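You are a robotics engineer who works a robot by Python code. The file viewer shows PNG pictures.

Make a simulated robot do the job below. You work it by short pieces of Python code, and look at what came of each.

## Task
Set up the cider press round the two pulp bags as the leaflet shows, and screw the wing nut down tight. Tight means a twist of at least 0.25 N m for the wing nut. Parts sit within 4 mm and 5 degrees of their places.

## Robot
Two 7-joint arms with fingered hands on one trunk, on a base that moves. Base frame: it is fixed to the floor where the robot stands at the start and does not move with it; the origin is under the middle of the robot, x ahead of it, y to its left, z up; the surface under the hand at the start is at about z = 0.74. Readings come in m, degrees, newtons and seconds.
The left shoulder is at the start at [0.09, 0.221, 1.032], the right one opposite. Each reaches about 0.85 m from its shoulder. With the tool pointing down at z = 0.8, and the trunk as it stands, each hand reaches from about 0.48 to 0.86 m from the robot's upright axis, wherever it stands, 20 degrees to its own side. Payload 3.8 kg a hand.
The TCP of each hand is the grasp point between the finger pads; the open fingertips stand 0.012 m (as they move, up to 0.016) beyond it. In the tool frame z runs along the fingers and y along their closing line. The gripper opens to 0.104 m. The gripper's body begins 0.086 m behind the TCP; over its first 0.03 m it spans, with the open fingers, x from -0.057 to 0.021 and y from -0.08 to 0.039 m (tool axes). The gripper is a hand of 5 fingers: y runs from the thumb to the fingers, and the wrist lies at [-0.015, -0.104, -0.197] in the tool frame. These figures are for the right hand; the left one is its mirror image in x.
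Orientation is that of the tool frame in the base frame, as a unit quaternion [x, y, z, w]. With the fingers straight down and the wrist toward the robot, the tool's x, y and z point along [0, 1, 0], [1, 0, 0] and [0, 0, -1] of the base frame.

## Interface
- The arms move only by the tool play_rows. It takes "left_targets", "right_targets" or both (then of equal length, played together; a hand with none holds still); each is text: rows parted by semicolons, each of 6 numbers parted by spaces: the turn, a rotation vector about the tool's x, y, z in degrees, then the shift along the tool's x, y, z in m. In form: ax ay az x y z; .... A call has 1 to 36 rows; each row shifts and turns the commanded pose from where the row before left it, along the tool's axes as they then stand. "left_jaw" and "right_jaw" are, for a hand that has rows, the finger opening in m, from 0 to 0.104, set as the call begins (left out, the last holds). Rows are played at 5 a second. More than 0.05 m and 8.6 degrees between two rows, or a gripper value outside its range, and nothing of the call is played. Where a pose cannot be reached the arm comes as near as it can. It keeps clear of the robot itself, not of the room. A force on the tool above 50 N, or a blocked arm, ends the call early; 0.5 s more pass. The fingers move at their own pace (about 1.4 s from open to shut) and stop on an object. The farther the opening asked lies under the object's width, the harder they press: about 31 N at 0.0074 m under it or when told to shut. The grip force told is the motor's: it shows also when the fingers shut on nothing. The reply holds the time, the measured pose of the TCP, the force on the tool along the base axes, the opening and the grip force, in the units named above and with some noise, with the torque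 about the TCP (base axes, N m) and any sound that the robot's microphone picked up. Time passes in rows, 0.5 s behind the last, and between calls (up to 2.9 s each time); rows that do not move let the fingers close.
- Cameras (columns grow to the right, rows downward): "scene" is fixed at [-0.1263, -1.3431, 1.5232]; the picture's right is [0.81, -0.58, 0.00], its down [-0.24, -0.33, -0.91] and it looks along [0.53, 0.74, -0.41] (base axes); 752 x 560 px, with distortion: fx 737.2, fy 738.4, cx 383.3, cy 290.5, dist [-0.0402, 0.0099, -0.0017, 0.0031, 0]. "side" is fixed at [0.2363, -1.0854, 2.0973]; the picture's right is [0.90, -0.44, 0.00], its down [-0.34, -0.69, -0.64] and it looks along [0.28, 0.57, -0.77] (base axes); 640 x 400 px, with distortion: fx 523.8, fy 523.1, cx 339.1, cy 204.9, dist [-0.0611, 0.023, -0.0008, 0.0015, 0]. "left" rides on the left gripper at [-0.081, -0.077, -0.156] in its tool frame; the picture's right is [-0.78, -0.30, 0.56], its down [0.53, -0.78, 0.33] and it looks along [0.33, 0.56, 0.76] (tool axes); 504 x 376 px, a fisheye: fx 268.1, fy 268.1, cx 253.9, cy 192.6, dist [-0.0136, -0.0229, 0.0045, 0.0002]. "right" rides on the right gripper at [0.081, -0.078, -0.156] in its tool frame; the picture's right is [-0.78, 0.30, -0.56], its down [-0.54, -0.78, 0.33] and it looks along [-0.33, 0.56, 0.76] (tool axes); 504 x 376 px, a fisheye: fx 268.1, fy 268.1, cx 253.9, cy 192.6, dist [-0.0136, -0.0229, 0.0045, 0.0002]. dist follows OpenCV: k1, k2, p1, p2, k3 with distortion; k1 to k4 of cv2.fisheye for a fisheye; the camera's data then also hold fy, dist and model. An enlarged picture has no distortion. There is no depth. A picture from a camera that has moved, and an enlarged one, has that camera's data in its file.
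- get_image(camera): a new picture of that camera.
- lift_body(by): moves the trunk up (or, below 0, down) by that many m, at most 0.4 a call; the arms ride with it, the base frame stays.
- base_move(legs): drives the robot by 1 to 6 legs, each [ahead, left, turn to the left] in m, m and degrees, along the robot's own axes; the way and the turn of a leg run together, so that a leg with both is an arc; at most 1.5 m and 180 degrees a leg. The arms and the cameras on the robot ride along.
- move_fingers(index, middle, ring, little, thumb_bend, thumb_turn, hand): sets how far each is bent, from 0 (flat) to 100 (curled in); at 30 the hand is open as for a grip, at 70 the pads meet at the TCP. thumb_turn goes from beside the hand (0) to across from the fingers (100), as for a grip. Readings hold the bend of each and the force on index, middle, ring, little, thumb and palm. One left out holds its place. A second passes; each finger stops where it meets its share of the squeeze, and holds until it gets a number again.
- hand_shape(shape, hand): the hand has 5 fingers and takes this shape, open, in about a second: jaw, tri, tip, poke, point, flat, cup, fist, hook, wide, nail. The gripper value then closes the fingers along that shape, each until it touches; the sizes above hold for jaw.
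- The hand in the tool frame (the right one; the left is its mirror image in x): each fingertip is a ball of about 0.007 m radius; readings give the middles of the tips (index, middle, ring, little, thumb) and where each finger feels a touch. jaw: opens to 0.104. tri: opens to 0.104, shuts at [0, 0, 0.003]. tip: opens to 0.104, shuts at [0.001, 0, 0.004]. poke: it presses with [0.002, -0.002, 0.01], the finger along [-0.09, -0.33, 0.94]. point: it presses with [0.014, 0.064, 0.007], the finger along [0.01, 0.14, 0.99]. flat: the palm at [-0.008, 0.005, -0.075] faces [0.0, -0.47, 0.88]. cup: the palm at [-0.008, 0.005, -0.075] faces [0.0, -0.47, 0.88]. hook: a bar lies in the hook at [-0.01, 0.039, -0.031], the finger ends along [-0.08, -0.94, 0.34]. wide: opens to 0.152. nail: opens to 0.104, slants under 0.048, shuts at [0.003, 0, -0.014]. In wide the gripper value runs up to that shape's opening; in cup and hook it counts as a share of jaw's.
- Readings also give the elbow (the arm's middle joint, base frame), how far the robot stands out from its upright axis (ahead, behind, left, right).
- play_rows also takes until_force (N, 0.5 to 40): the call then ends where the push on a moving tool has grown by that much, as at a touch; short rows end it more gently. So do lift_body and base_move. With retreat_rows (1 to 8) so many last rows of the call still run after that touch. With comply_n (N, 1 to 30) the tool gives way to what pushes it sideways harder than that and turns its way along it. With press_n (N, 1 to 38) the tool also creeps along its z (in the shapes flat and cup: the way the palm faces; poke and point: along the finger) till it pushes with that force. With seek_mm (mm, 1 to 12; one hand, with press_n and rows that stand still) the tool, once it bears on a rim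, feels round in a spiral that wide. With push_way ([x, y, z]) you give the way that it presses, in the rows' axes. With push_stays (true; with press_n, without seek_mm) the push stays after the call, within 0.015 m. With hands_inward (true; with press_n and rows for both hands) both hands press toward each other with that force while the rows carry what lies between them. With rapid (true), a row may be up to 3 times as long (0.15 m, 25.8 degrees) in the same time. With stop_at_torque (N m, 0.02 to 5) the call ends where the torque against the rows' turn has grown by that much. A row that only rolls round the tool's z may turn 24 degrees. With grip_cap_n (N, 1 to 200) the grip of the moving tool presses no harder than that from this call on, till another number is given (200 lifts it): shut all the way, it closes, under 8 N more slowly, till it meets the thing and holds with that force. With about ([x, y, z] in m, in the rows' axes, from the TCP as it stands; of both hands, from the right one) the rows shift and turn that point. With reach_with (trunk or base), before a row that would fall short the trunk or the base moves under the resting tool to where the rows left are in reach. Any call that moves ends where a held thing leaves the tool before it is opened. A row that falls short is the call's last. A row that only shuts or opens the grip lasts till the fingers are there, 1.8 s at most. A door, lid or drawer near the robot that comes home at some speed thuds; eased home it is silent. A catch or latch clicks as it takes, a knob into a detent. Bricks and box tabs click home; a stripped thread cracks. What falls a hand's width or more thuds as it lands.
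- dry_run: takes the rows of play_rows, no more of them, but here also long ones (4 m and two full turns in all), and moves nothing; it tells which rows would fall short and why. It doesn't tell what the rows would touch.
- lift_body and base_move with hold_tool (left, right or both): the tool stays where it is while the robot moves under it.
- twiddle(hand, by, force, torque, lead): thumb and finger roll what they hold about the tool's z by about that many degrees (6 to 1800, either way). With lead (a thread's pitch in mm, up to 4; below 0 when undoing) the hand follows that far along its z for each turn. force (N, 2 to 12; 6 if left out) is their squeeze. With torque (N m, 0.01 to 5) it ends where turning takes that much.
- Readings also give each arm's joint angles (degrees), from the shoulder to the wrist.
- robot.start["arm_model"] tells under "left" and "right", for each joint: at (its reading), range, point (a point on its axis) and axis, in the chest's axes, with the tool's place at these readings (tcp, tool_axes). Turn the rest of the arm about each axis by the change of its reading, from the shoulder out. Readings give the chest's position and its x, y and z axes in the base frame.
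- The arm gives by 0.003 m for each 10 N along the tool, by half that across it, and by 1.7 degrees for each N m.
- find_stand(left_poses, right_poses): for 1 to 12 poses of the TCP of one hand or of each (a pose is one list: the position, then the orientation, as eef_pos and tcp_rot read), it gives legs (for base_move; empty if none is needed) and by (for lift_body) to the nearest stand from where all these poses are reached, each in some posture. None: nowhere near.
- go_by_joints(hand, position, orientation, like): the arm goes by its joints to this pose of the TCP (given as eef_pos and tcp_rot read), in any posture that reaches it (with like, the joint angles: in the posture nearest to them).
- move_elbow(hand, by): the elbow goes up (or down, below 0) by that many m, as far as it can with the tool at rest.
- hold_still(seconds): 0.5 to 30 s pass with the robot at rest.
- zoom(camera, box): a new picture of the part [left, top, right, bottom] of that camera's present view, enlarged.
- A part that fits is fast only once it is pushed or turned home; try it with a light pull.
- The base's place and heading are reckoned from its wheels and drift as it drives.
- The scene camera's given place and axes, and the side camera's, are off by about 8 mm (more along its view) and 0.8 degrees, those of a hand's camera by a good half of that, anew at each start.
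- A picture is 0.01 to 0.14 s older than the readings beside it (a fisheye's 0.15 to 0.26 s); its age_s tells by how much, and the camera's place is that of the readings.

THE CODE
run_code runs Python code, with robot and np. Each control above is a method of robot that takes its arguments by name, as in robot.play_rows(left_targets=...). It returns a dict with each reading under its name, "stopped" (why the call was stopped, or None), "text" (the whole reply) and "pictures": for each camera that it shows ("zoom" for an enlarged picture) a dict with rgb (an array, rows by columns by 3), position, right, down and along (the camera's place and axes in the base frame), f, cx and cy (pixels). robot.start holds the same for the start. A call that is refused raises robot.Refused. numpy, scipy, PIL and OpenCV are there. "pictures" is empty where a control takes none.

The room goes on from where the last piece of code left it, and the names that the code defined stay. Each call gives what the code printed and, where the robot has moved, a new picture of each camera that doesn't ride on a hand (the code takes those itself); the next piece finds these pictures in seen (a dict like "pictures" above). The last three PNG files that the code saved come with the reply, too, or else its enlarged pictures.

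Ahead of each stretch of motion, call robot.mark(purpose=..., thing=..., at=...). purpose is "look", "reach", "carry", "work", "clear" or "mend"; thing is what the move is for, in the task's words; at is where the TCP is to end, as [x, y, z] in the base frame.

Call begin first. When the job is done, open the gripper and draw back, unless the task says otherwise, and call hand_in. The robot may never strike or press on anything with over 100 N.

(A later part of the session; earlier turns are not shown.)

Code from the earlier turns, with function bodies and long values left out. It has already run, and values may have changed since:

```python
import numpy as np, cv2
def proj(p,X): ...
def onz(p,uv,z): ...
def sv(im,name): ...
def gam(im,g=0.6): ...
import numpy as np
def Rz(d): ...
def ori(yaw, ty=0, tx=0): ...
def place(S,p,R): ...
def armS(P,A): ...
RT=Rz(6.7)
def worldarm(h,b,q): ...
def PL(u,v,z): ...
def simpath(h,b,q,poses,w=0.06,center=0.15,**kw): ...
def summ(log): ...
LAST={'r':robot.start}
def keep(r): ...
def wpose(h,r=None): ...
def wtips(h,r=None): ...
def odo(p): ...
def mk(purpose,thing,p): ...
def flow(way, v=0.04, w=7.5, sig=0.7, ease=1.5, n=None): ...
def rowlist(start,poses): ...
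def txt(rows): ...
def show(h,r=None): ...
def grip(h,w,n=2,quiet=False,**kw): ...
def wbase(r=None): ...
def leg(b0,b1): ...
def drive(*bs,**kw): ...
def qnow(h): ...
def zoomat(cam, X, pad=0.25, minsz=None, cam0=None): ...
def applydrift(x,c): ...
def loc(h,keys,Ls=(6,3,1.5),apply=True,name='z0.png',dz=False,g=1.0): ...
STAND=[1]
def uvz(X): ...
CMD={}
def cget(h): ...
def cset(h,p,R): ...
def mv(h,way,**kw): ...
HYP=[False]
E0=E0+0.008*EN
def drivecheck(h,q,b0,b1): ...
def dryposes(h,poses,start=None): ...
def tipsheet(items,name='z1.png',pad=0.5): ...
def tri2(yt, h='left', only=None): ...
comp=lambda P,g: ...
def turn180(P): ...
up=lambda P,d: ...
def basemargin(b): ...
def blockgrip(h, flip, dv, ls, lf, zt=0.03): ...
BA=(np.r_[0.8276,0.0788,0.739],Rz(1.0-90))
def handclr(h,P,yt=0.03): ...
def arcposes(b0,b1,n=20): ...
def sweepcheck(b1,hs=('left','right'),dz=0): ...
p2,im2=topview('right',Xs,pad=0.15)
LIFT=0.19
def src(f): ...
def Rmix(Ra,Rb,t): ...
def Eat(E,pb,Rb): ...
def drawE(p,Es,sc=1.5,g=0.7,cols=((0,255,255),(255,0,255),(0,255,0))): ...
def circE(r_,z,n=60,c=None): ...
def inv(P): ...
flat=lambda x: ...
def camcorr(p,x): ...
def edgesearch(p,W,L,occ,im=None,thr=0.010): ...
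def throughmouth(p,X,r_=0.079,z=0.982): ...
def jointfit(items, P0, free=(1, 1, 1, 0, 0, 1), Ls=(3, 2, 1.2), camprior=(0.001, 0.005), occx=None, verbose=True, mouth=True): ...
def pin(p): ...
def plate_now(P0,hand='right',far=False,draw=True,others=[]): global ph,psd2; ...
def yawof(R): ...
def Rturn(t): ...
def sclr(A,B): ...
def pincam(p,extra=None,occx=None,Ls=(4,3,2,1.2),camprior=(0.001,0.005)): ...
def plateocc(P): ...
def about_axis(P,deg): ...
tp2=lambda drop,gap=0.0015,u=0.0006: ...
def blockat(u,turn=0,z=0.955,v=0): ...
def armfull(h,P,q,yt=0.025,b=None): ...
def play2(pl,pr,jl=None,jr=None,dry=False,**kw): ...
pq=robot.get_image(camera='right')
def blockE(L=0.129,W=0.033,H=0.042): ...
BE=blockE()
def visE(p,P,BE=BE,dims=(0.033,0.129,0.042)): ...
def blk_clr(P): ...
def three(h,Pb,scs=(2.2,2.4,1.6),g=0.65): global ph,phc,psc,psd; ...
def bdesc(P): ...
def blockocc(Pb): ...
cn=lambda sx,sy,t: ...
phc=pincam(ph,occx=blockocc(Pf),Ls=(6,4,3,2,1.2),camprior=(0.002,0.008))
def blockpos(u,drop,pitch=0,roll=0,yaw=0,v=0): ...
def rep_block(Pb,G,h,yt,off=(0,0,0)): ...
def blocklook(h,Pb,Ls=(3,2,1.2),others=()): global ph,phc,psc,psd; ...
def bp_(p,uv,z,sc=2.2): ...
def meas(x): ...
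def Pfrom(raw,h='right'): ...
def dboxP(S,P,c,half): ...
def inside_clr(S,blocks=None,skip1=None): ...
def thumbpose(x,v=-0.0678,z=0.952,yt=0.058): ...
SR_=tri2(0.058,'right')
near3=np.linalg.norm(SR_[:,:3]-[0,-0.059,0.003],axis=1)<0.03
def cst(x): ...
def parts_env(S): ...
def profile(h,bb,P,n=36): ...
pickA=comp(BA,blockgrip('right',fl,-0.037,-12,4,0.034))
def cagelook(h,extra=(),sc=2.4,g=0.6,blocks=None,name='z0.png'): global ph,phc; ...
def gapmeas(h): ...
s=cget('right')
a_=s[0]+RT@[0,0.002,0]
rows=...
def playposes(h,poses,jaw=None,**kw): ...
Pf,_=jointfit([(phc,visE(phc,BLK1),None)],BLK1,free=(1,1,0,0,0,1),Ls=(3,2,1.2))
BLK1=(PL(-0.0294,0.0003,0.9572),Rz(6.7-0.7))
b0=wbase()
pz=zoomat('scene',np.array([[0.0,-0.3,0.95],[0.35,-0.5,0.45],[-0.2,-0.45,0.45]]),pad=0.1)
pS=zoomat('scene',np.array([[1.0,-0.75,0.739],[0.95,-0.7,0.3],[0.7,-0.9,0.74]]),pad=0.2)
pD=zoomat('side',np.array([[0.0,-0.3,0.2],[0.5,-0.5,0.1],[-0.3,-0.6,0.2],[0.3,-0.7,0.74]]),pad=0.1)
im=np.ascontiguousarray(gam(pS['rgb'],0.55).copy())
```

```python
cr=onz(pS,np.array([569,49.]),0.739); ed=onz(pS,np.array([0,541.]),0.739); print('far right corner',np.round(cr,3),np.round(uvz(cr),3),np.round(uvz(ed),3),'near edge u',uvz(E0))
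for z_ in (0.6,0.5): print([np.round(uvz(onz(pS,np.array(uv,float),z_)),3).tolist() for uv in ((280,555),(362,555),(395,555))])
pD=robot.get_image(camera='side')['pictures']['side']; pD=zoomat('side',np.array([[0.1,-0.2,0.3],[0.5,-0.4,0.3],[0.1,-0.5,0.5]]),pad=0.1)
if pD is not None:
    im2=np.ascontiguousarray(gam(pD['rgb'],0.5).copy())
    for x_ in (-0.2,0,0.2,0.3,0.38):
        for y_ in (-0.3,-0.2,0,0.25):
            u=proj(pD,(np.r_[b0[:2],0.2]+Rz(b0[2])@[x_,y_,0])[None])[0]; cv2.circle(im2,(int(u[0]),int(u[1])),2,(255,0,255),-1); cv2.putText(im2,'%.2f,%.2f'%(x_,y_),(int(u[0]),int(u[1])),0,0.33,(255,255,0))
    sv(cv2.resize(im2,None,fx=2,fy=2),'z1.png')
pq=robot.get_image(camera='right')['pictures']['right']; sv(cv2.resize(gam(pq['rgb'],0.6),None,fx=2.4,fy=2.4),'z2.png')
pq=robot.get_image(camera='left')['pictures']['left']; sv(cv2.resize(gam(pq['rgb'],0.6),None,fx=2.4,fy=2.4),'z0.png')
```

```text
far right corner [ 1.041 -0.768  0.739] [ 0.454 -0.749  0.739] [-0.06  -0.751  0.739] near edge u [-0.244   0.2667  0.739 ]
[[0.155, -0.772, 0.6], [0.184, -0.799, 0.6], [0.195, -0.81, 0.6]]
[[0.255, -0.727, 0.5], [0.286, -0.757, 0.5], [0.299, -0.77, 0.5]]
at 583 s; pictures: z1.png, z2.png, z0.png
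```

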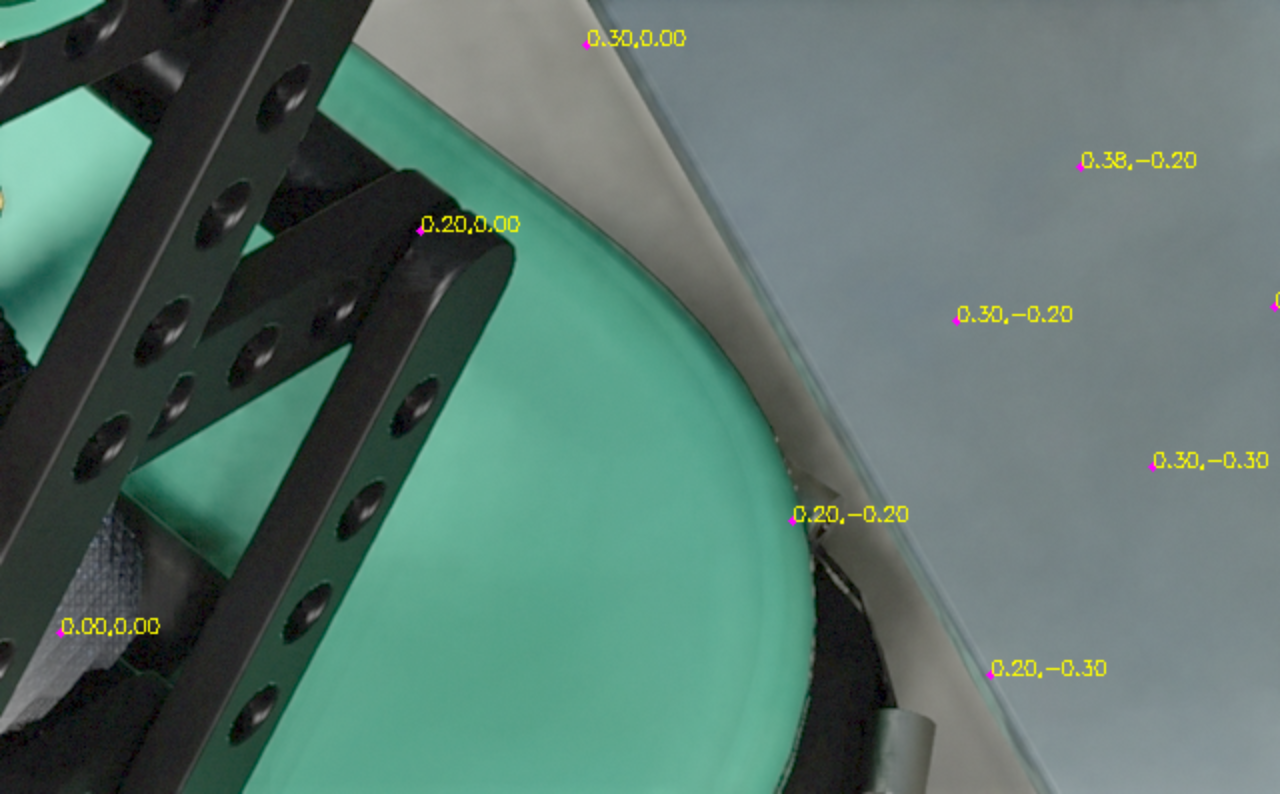

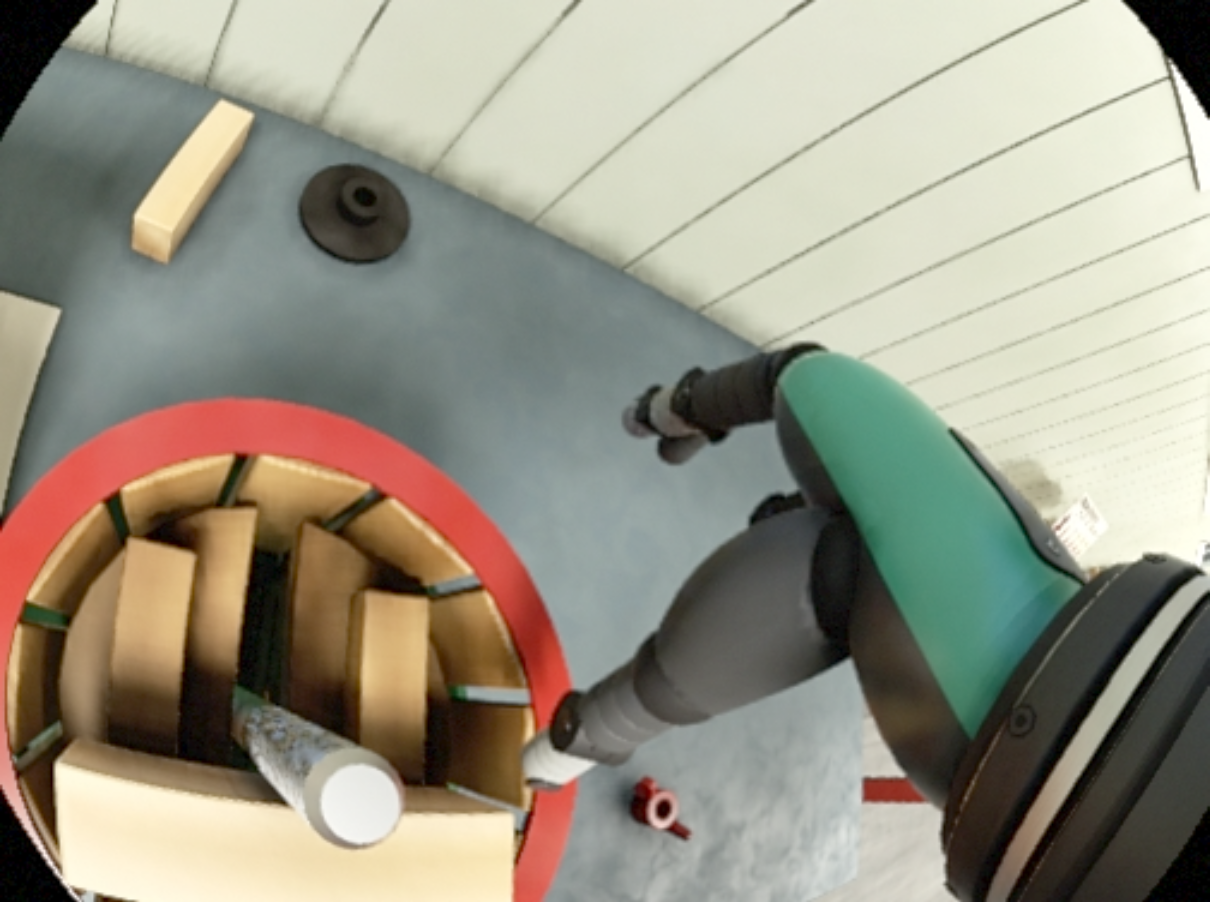

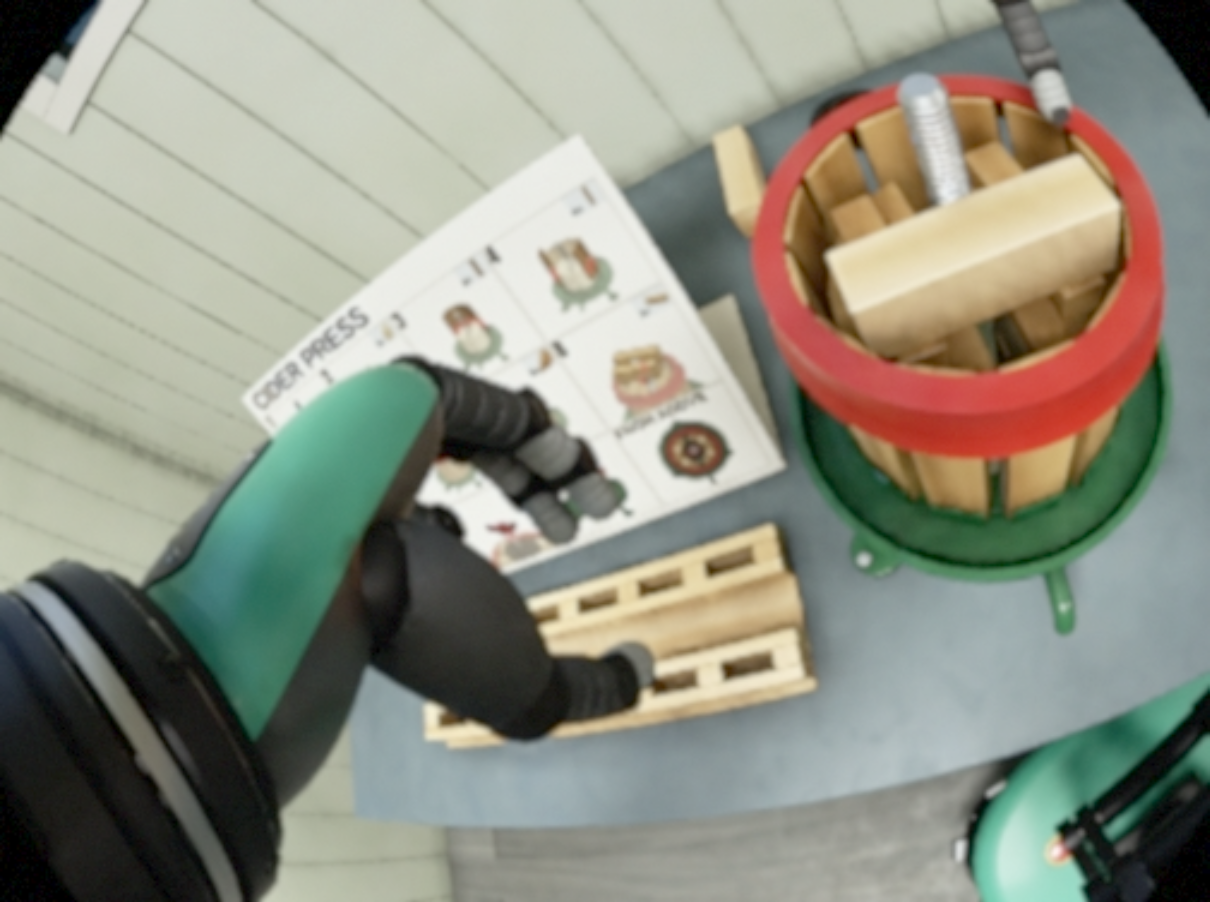

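```python
Dst=np.array([0.078,-0.382,78.0]); holdP=(np.array([0.765,-0.09,0.97]),ori(55)); s=cget('right')
way=[(np.array([0.66,-0.15,1.03]),Rmix(s[1],holdP[1],0.4)),holdP]; ps_=flow([s]+way,v=0.04); log=simpath('right',wbase(),qnow('right'),ps_); print(len(ps_),summ(log),[round(handclr('right',P,0.04),3) for P in ps_],dryposes('right',ps_))
q=log[-1][4]; HYP[0]=True
try:
    for bt in arcposes(b0,Dst,11):
        bb=np.r_[bt,LIFT]; l_=simpath('right',bb,q,[holdP]*2)[-1]; q=l_[4]; D=parts_env(armS(*worldarm('right',bb,q))); print(np.round(bt,3),round(l_[0],3),round(l_[1]),np.round(l_[5],2),{k_:round(float(v_),3) for k_,v_ in D.items()})
    ps2=flow([holdP,up(pickA,0.09),pickA],v=0.04); log2=simpath('right',bb,q,ps2); print(summ(log2),[round(float(min(parts_env(armS(*worldarm('right',bb,l_[4]))).values())),3) for l_ in log2],np.round(log2[-1][5],2))
    for r_ in profile('right',bb,pickA,n=24):
        if r_[3]>-15: print('  ',r_)
finally: HYP[0]=False
sweepcheck(Dst,hs=('left',))
```

```text
11 err 0.000 marg 32 clear spindle 0.126 @0/11 end [105.  27. -87.  52.  91. -59.  -2.] [np.float64(0.014), np.float64(0.017), np.float64(0.021), np.float64(0.03), np.float64(0.041), np.float64(0.051), np.float64(0.063), np.float64(0.078), np.float64(0.097), np.float64(0.115), np.float64(0.121)] (11, ['every row is in reach'])
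[ 0.05  -0.299 27.964] 0.0 51 [ 0.51 -0.43  1.12] {'spin': 0.202, 'cage': 0.178, 'blk': 0.222, 'leaf': 0.296}
[ 0.049 -0.308 32.967] 0.0 53 [ 0.52 -0.44  1.12] {'spin': 0.201, 'cage': 0.178, 'blk': 0.226, 'leaf': 0.296}
[ 0.049 -0.317 37.971] 0.0 52 [ 0.53 -0.45  1.11] {'spin': 0.201, 'cage': 0.177, 'blk': 0.227, 'leaf': 0.296}
[ 0.05  -0.326 42.975] 0.0 51 [ 0.54 -0.46  1.11] {'spin': 0.201, 'cage': 0.177, 'blk': 0.226, 'leaf': 0.296}
[ 0.052 -0.335 47.978] 0.0 50 [ 0.55 -0.46  1.1 ] {'spin': 0.201, 'cage': 0.176, 'blk': 0.226, 'leaf': 0.297}
[ 0.055 -0.344 52.982] 0.0 49 [ 0.56 -0.47  1.1 ] {'spin': 0.2, 'cage': 0.176, 'blk': 0.226, 'leaf': 0.297}
[ 0.058 -0.352 57.985] 0.0 49 [ 0.57 -0.47  1.1 ] {'spin': 0.2, 'cage': 0.176, 'blk': 0.226, 'leaf': 0.297}
[ 0.062 -0.36  62.989] 0.0 50 [ 0.57 -0.47  1.1 ] {'spin': 0.2, 'cage': 0.176, 'blk': 0.225, 'leaf': 0.297}
[ 0.067 -0.368 67.993] 0.0 51 [ 0.58 -0.48  1.11] {'spin': 0.2, 'cage': 0.176, 'blk': 0.225, 'leaf': 0.297}
[ 0.072 -0.375 72.996] 0.0 47 [ 0.58 -0.48  1.12] {'spin': 0.2, 'cage': 0.175, 'blk': 0.225, 'leaf': 0.297}
[ 0.078 -0.382 78.   ] 0.0 39 [ 0.58 -0.48  1.13] {'spin': 0.2, 'cage': 0.175, 'blk': 0.225, 'leaf': 0.297}
err 0.000 marg 48 clear leaflet 0.108 @7/9 end [ 73.  65. -68.  50.  93. -46. -38.] [0.169, 0.154, 0.14, 0.132, 0.119, 0.093, 0.075, 0.064, 0.059] [ 0.58 -0.28  1.04]
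   ([0.54, -0.25, 0.96], 31, 'cage', -2, [50, 45, 1, 50, -133, 66, 134])
   ([0.47, -0.12, 1.09], 28, 'spin', -13, [102, 17, 119, 50, 107, 54, 82])
   ([0.49, -0.13, 1.11], 16, 'spin', -1, [108, 21, 131, 50, 94, 49, 81])
   ([0.5, -0.14, 1.13], 5, 'spin', 18, [113, 26, 142, 50, 80, 43, 81])
   ([0.58, -0.26, 1.1], 16, 'cage', 74, [108, 62, -131, 50, -48, 33, 134])
   ([0.59, -0.27, 1.08], 32, 'cage', 70, [95, 66, -105, 50, -67, 38, 140])
   ([0.59, -0.28, 1.05], 30, 'cage', 64, [78, 66, -77, 50, -82, 44, 142])
   ([0.58, -0.28, 1.03], 30, 'cage', 50, [64, 63, -51, 50, -96, 50, 142])
   ([0.57, -0.28, 1.0], 31, 'cage', 36, [56, 58, -30, 50, -109, 55, 141])
   ([0.56, -0.27, 0.98], 34, 'cage', 19, [51, 51, -13, 50, -121, 61, 138])
   ([0.54, -0.25, 0.96], 48, 'cage', -2, [50, 45, 1, 50, 47, -66, -46])
   ([0.47, -0.12, 1.09], 28, 'spin', -13, [102, 17, 119, 50, -73, -54, -98])
   ([0.49, -0.13, 1.11], 16, 'spin', -1, [108, 21, 131, 50, -86, -49, -99])
   ([0.5, -0.14, 1.13], 5, 'spin', 18, [113, 26, 142, 50, -100, -43, -99])
   ([0.58, -0.26, 1.1], 16, 'cage', 74, [108, 62, -131, 50, 132, -33, -46])
   ([0.59, -0.27, 1.08], 42, 'cage', 70, [95, 66, -105, 50, 113, -38, -40])
   ([0.59, -0.28, 1.05], 48, 'cage', 64, [78, 66, -77, 50, 98, -44, -38])
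   ([0.58, -0.28, 1.03], 48, 'cage', 50, [64, 63, -51, 50, 84, -50, -38])
   ([0.57, -0.28, 1.0], 48, 'cage', 36, [56, 58, -30, 50, 71, -55, -39])
   ([0.56, -0.27, 0.98], 48, 'cage', 19, [51, 51, -13, 50, 59, -61, -42])
   ([0.54, -0.18, 1.15], 5, 'spin', 61, [-60, 142, -15, 50, 45, 32, 90])
   ([0.55, -0.2, 1.15], 7, 'cage', 71, [-59, 136, -2, 50, 23, 29, 100])
   ([0.57, -0.22, 1.14], 6, 'cage', 74, [-60, 129, 12, 50, -2, 28, 113])
   ([0.58, -0.24, 1.12], 2, 'cage', 75, [-64, 123, 29, 50, -27, 29, 125])
   ([0.54, -0.18, 1.15], 5, 'spin', 61, [-60, 142, -15, 50, -135, -32, -90])
   ([0.55, -0.2, 1.15], 7, 'cage', 71, [-59, 136, -2, 50, -157, -29, -80])
   ([0.58, -0.24, 1.12], 2, 'cage', 75, [-64, 123, 29, 50, 153, -29, -55])
{'left': {'spindle': 0.174, 'base': 0.213, 'leaflet': 0.254, 'wall': 0.539, 'table': 0.298, 'cage': 0.098}, 'base': np.float64(0.02)}
at 583 s; pictures: scene, side
```

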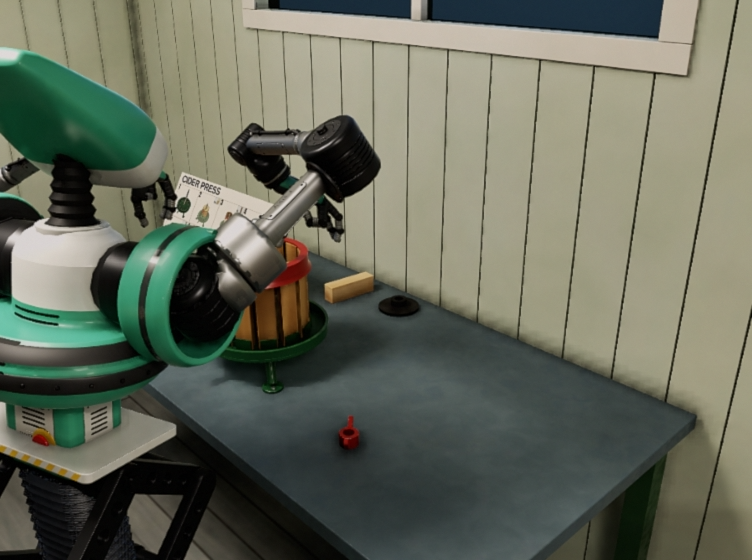

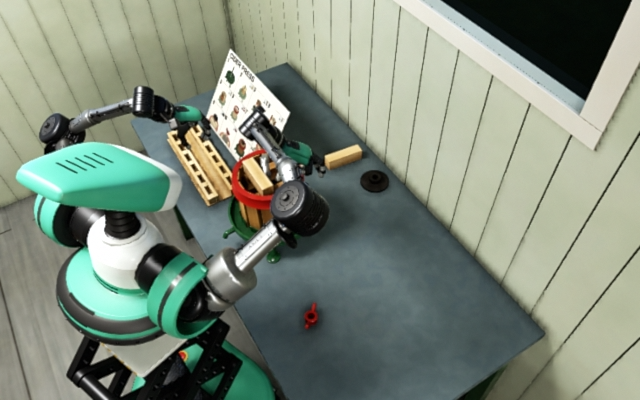

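```python
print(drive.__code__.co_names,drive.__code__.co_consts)
mk('reach','block',pickA[0])
r=mv('right',way,jaw=0.048,fk=dict(v=0.04))
assert not r['stopped']
r=drive(Dst,hold_tool='right')
CMD['left']=CMD['right']=None
print(LAST['r']['text'][-700:]); print(wbase(),STAND)
x=loc('right',['A','washer'],apply=False,Ls=(12,6,3,1.5))
tipsheet([('scene','right',[0,1,4]),('side','right',[0,1,4])])
```

```text
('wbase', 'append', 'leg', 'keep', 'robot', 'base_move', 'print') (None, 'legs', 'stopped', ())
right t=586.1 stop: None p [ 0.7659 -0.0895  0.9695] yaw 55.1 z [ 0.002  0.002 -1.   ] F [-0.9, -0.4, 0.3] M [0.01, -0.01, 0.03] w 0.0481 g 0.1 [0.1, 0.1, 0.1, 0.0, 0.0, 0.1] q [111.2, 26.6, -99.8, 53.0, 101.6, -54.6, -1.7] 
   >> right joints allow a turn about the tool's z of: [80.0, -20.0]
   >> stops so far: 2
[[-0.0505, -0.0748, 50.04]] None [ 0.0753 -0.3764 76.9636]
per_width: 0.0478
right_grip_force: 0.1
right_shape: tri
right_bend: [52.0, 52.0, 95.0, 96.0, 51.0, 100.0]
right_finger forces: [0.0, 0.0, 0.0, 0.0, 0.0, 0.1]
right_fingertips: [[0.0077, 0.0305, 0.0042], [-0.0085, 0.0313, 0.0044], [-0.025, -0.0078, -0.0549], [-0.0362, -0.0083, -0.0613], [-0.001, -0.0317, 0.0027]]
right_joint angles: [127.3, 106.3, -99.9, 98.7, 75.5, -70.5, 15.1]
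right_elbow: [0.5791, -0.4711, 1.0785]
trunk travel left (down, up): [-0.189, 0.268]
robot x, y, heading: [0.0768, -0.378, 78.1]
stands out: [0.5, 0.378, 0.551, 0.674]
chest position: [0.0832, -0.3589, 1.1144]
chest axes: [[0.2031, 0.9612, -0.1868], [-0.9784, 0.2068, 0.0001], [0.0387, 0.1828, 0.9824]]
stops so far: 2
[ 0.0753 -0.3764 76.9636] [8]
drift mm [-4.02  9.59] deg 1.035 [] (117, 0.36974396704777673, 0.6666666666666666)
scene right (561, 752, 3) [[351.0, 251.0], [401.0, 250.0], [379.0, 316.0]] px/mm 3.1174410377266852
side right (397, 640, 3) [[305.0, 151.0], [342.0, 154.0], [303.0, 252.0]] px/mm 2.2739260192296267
at 594 s; pictures: scene, side, z0.png, z1.png
```

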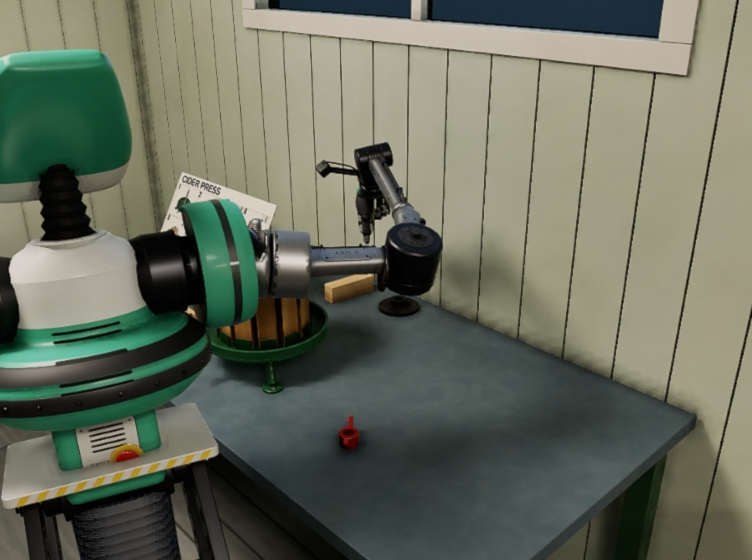

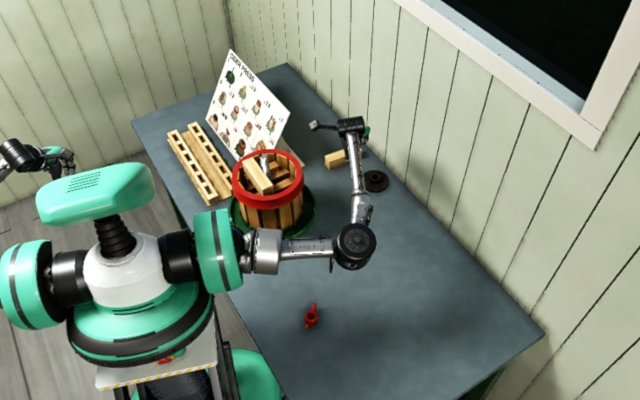

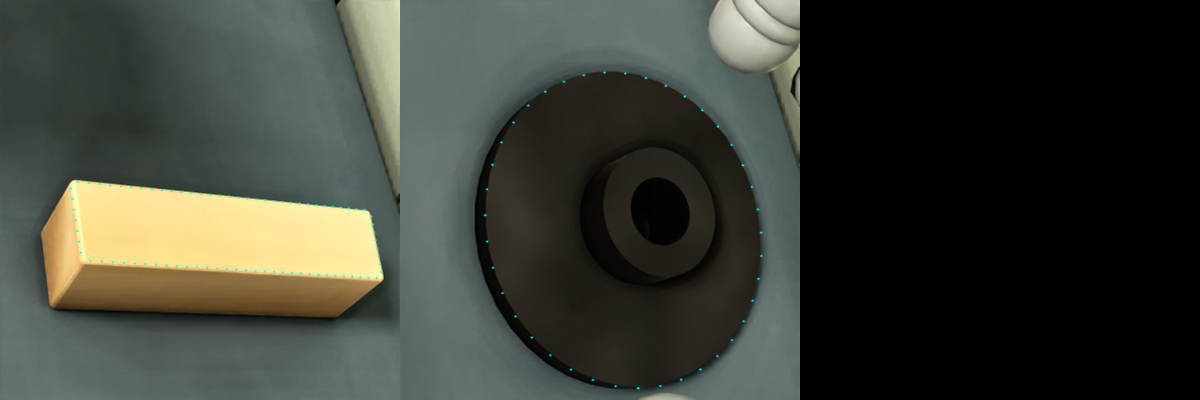

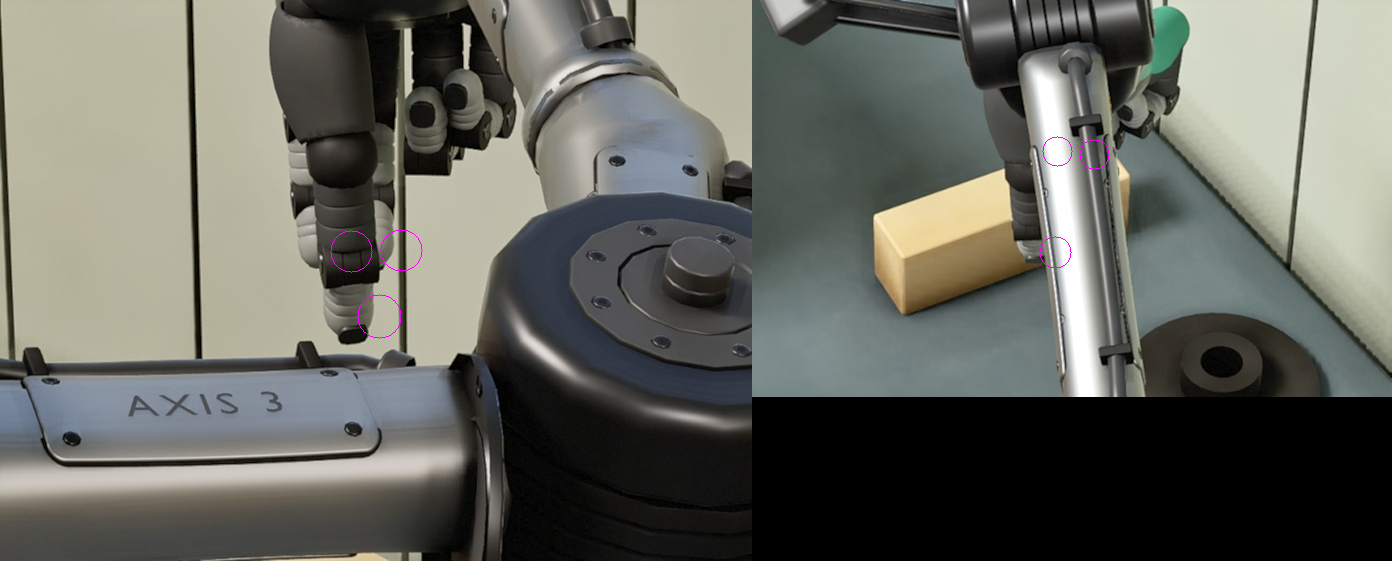

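```python
applydrift(x,wpose('right')[0])
hoopE=np.vstack([circE(0.101,0.982,90),circE(0.0846,0.982,90)])
x=loc('right',['A','washer',hoopE,'spin'],apply=False,Ls=(5,3,1.5))
pq=robot.get_image(camera='right')['pictures']['right']; sv(cv2.resize(gam(pq['rgb'],0.7),None,fx=2.2,fy=2.2),'z2.png')
tipsheet([('scene','right',[0,1,4]),('side','right',[0,1,4])]); print(wbase(),basemargin(np.r_[wbase(),LIFT]))
```

```text
drift mm [-1.23  1.52] deg -0.488 [] (116, 0.4693962788310761, 0.6724137931034483)
scene right (561, 752, 3) [[350.0, 246.0], [400.0, 245.0], [380.0, 310.0]] px/mm 3.108869250360521
side right (397, 640, 3) [[303.0, 147.0], [340.0, 150.0], [303.0, 248.0]] px/mm 2.2642079331485143
[ 0.0764 -0.3793 77.9991] 0.03219362780676567
at 594 s; pictures: z0.png, z2.png, z1.png
```

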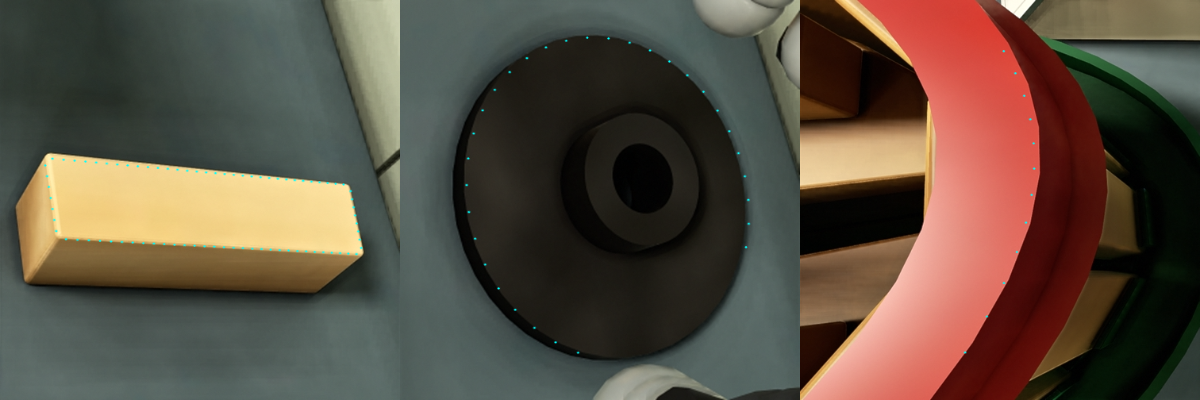

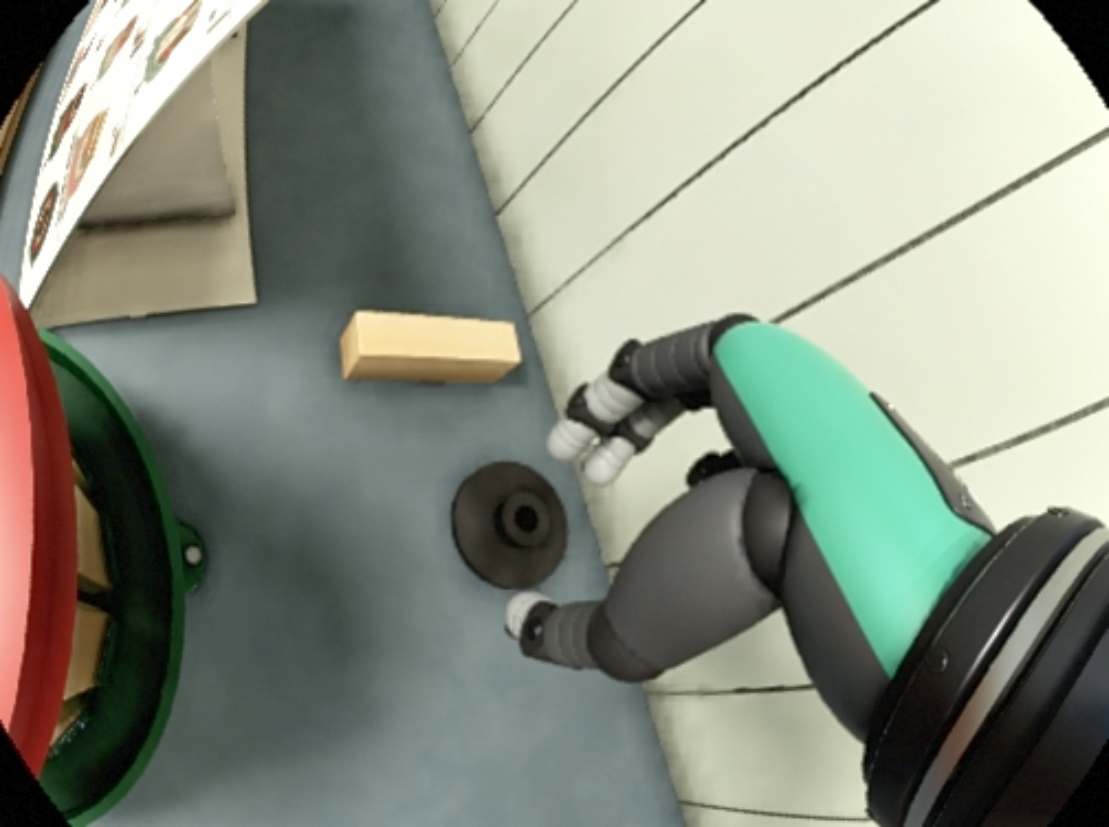

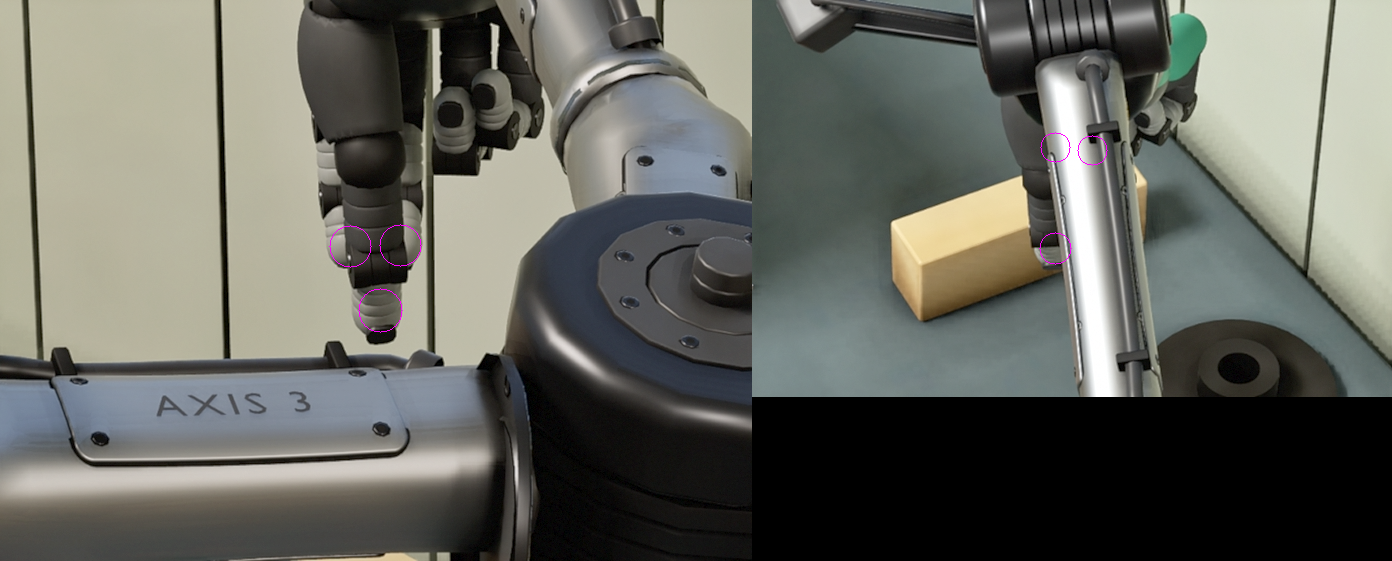

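```python
XA=Eat(np.vstack(list(BE.values())),*BA)[:,:3]; psc=zoomat('scene',XA,pad=0.2); psd=zoomat('side',XA,pad=0.2); ph=zoomat('right',XA,pad=0.15)
for nm,its in (('fixed',[psc,psd]),('hand',[ph])):
    Pf,_=jointfit([(p,visE(p,BA),None) for p in its],BA,free=(1,1,0,0,0,1),Ls=(4,3,2,1.2),mouth=False); print(nm,np.round((Pf[0]-BA[0])*1e3,1),np.degrees(np.arctan2(Pf[1][1,0],Pf[1][0,0])))
    if nm=='fixed': BA2=Pf
sv(np.hstack([cv2.resize(drawE(p,[Eat(visE(p,BA2),*BA2)],sc=1.2),(900,640)) for p in (psc,psd)]),'z1.png')
gAp=blockgrip('right',1,-0.037,-12,4,0.034); pickA=comp(BA2,gAp); s=cget('right')
way=[(np.array([0.785,0.03,0.91]),Rmix(s[1],pickA[1],0.8)),up(pickA,0.06)]; ps_=flow([s]+way,v=0.035); log=simpath('right',wbase(),qnow('right'),ps_+[pickA]); d=dryposes('right',ps_+[pickA])
print(summ(log),[round(float(min(parts_env(armS(*worldarm('right',np.r_[wbase(),LIFT],l_[4]))).values())),3) for l_ in log],[round(float(min(parts_env(place(tri2(0.031,'right'),*P)).values())),3) for P in ps_],d)
assert 'every row' in d[1][0]
r=mv('right',way,fk=dict(v=0.035))
print({k_:round(float(v_),3) for k_,v_ in parts_env(armS(*worldarm('right',np.r_[wbase(),LIFT],qnow('right')))).items()},r['right_elbow'])
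ph=zoomat('right',XA,pad=0.1); Pf,_=jointfit([(ph,visE(ph,BA2),None)],BA2,free=(1,1,0,0,0,1),Ls=(4,3,2,1.2),mouth=False); print('hand',np.round((Pf[0]-BA2[0])*1e3,1),np.degrees(np.arctan2(Pf[1][1,0],Pf[1][0,0])),'read-cmd',np.round((wpose('right')[0]-cget('right')[0])*1e3,1))
sv(drawE(ph,[Eat(visE(ph,Pf),*Pf)],sc=2),'z0.png')
```

```text
n [51, 77] med 0.24 cams []
fixed [-0.3  1.6  0. ] -88.12556175294148
n [166] med 0.25 cams []
hand [ 0.2 -0.2  0. ] -88.73537292178958
err 0.000 marg 45 clear leaflet 0.109 @9/10 end [ 85.  64. -91.  47. 107. -41. -42.] [0.171, 0.161, 0.153, 0.147, 0.142, 0.133, 0.116, 0.098, 0.087, 0.064] [0.125, 0.113, 0.098, 0.086, 0.074, 0.062, 0.053, 0.052, 0.053] (10, ['every row is in reach'])
right t=595.7 stop: None p [0.7901 0.0774 0.8344] yaw 91.1 z [ 0.213 -0.063 -0.975] F [0.2, -0.2, -0.5] M [-0.01, 0.01, 0.04] w 0.0478 g 0.0 [0.0, 0.0, 0.1, 0.1, 0.0, 0.0] q [105.6, 67.4, -111.8, 53.7, 111.5, -43.1, -37.9] 
   >> right joints allow a turn about the tool's z of: [120.0, -20.0]
   >> stops so far: 2
{'spin': 0.161, 'cage': 0.099, 'blk': 0.138, 'leaf': 0.117} [0.591, -0.2862, 1.1063]
n [105] med 0.17 cams []
hand [1.8 0.3 0. ] -88.40769702639022 read-cmd [ 0.6 -2.  -2.5]
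at 596 s; pictures: scene, side, z1.png, z0.png
```

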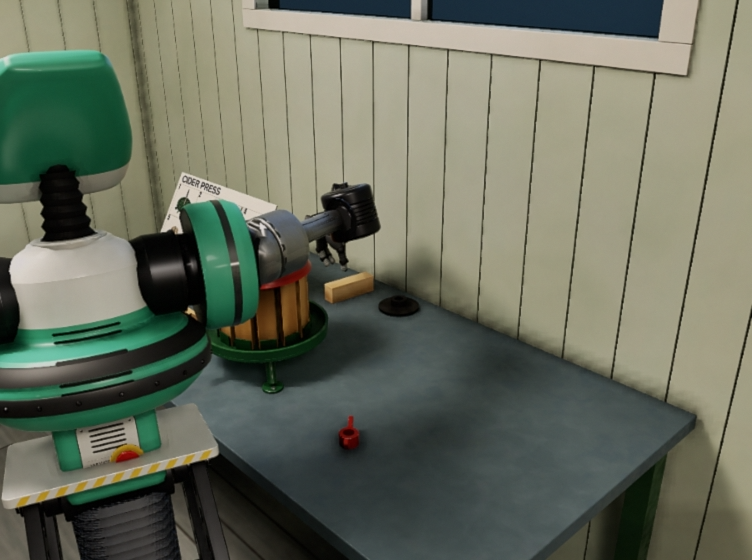

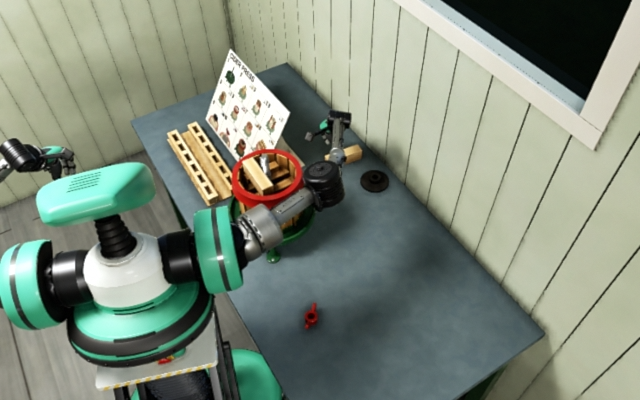

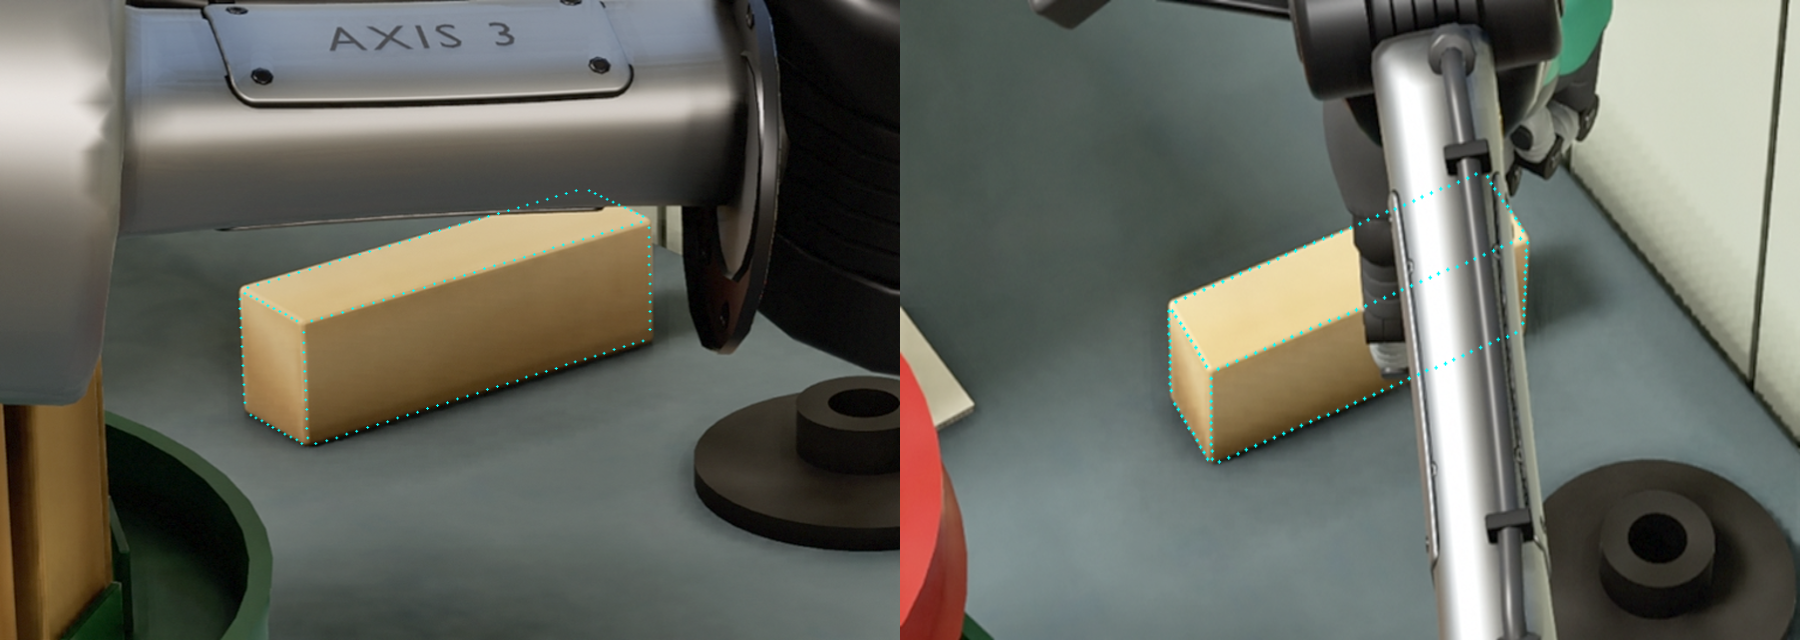

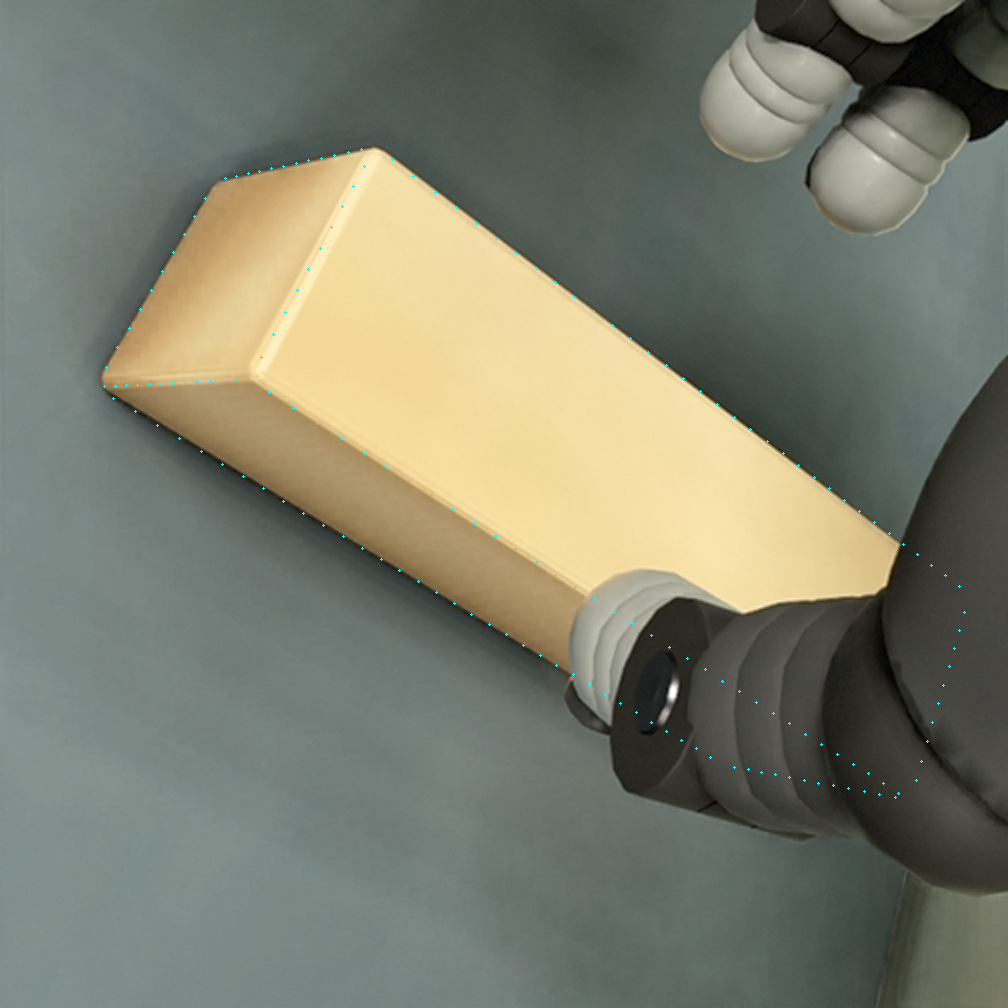

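```python
pickA=(pickA[0]+[0.001,0.001,0],pickA[1])
r=mv('right',[(up(pickA,0.025)[0],pickA[1],0.012),(pickA[0],pickA[1],0.007)],fk=dict(v=0.014))
print((wtips('right')[[0,1,4]]-BA2[0])@BA2[1])
if max(r['right_finger forces'])<1.5 and not r['stopped']:
    r=grip('right',0.0,n=3,grip_cap_n=28)
    print((wtips('right')[[0,1,4]]-BA2[0])@BA2[1])
tipsheet([('scene','right',[0,1,4]),('right','right',[0,1,4])],pad=1.0)
```

```text
right t=597.8 stop: None p [0.7902 0.0799 0.7769] yaw 90.9 z [ 0.212 -0.059 -0.975] F [0.3, 0.2, 0.3] M [0.0, -0.01, -0.01] w 0.0478 g 0.0 [0.0, 0.0, 0.0, 0.1, 0.1, 0.0] q [94.8, 63.2, -108.2, 47.1, 117.7, -37.5, -43.7] 
   >> right joints allow a turn about the tool's z of: [10.0, -10.0]
   >> stops so far: 2
[[-0.0309 -0.0433  0.0303]
 [-0.0316 -0.0274  0.0334]
 [ 0.0311 -0.0361  0.0375]]
right t=599.5 stop: None p [0.7915 0.0801 0.7758] yaw 90.9 z [ 0.212 -0.057 -0.976] F [0.5, 0.2, 0.7] M [-0.02, -0.01, -0.04] w 0.027 g 27.1 [13.7, 12.7, 0.0, 0.0, 26.6, 0.0] q [94.7, 63.1, -108.1, 47.0, 117.8, -37.4, -43.8] 
   >> left_mean force: [0.21, -0.23, -0.13]
   >> right_mean force: [0.01, 0.09, -0.11]
   >> right_touch: [[0.0084, 0.0144, 0.0041], [-0.008, 0.0141, 0.0043], -, -, [0.0004, -0.0201, 0.0019]]
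   >> right joints allow a turn about the tool's z of: [10.0, -10.0]
   >> stops so far: 2
[[-0.0186 -0.0432  0.0304]
 [-0.0184 -0.0268  0.0348]
 [ 0.0234 -0.0362  0.0349]]
scene right (561, 752, 3) [[335.0, 280.0], [371.0, 258.0], [417.0, 301.0]] px/mm 2.75120936686102
right right (504, 504, 3) [[233.0, 120.0], [309.0, 168.0], [191.0, 368.0]] px/mm 5.7598423197694215
at 599 s; pictures: scene, side, z1.png
```

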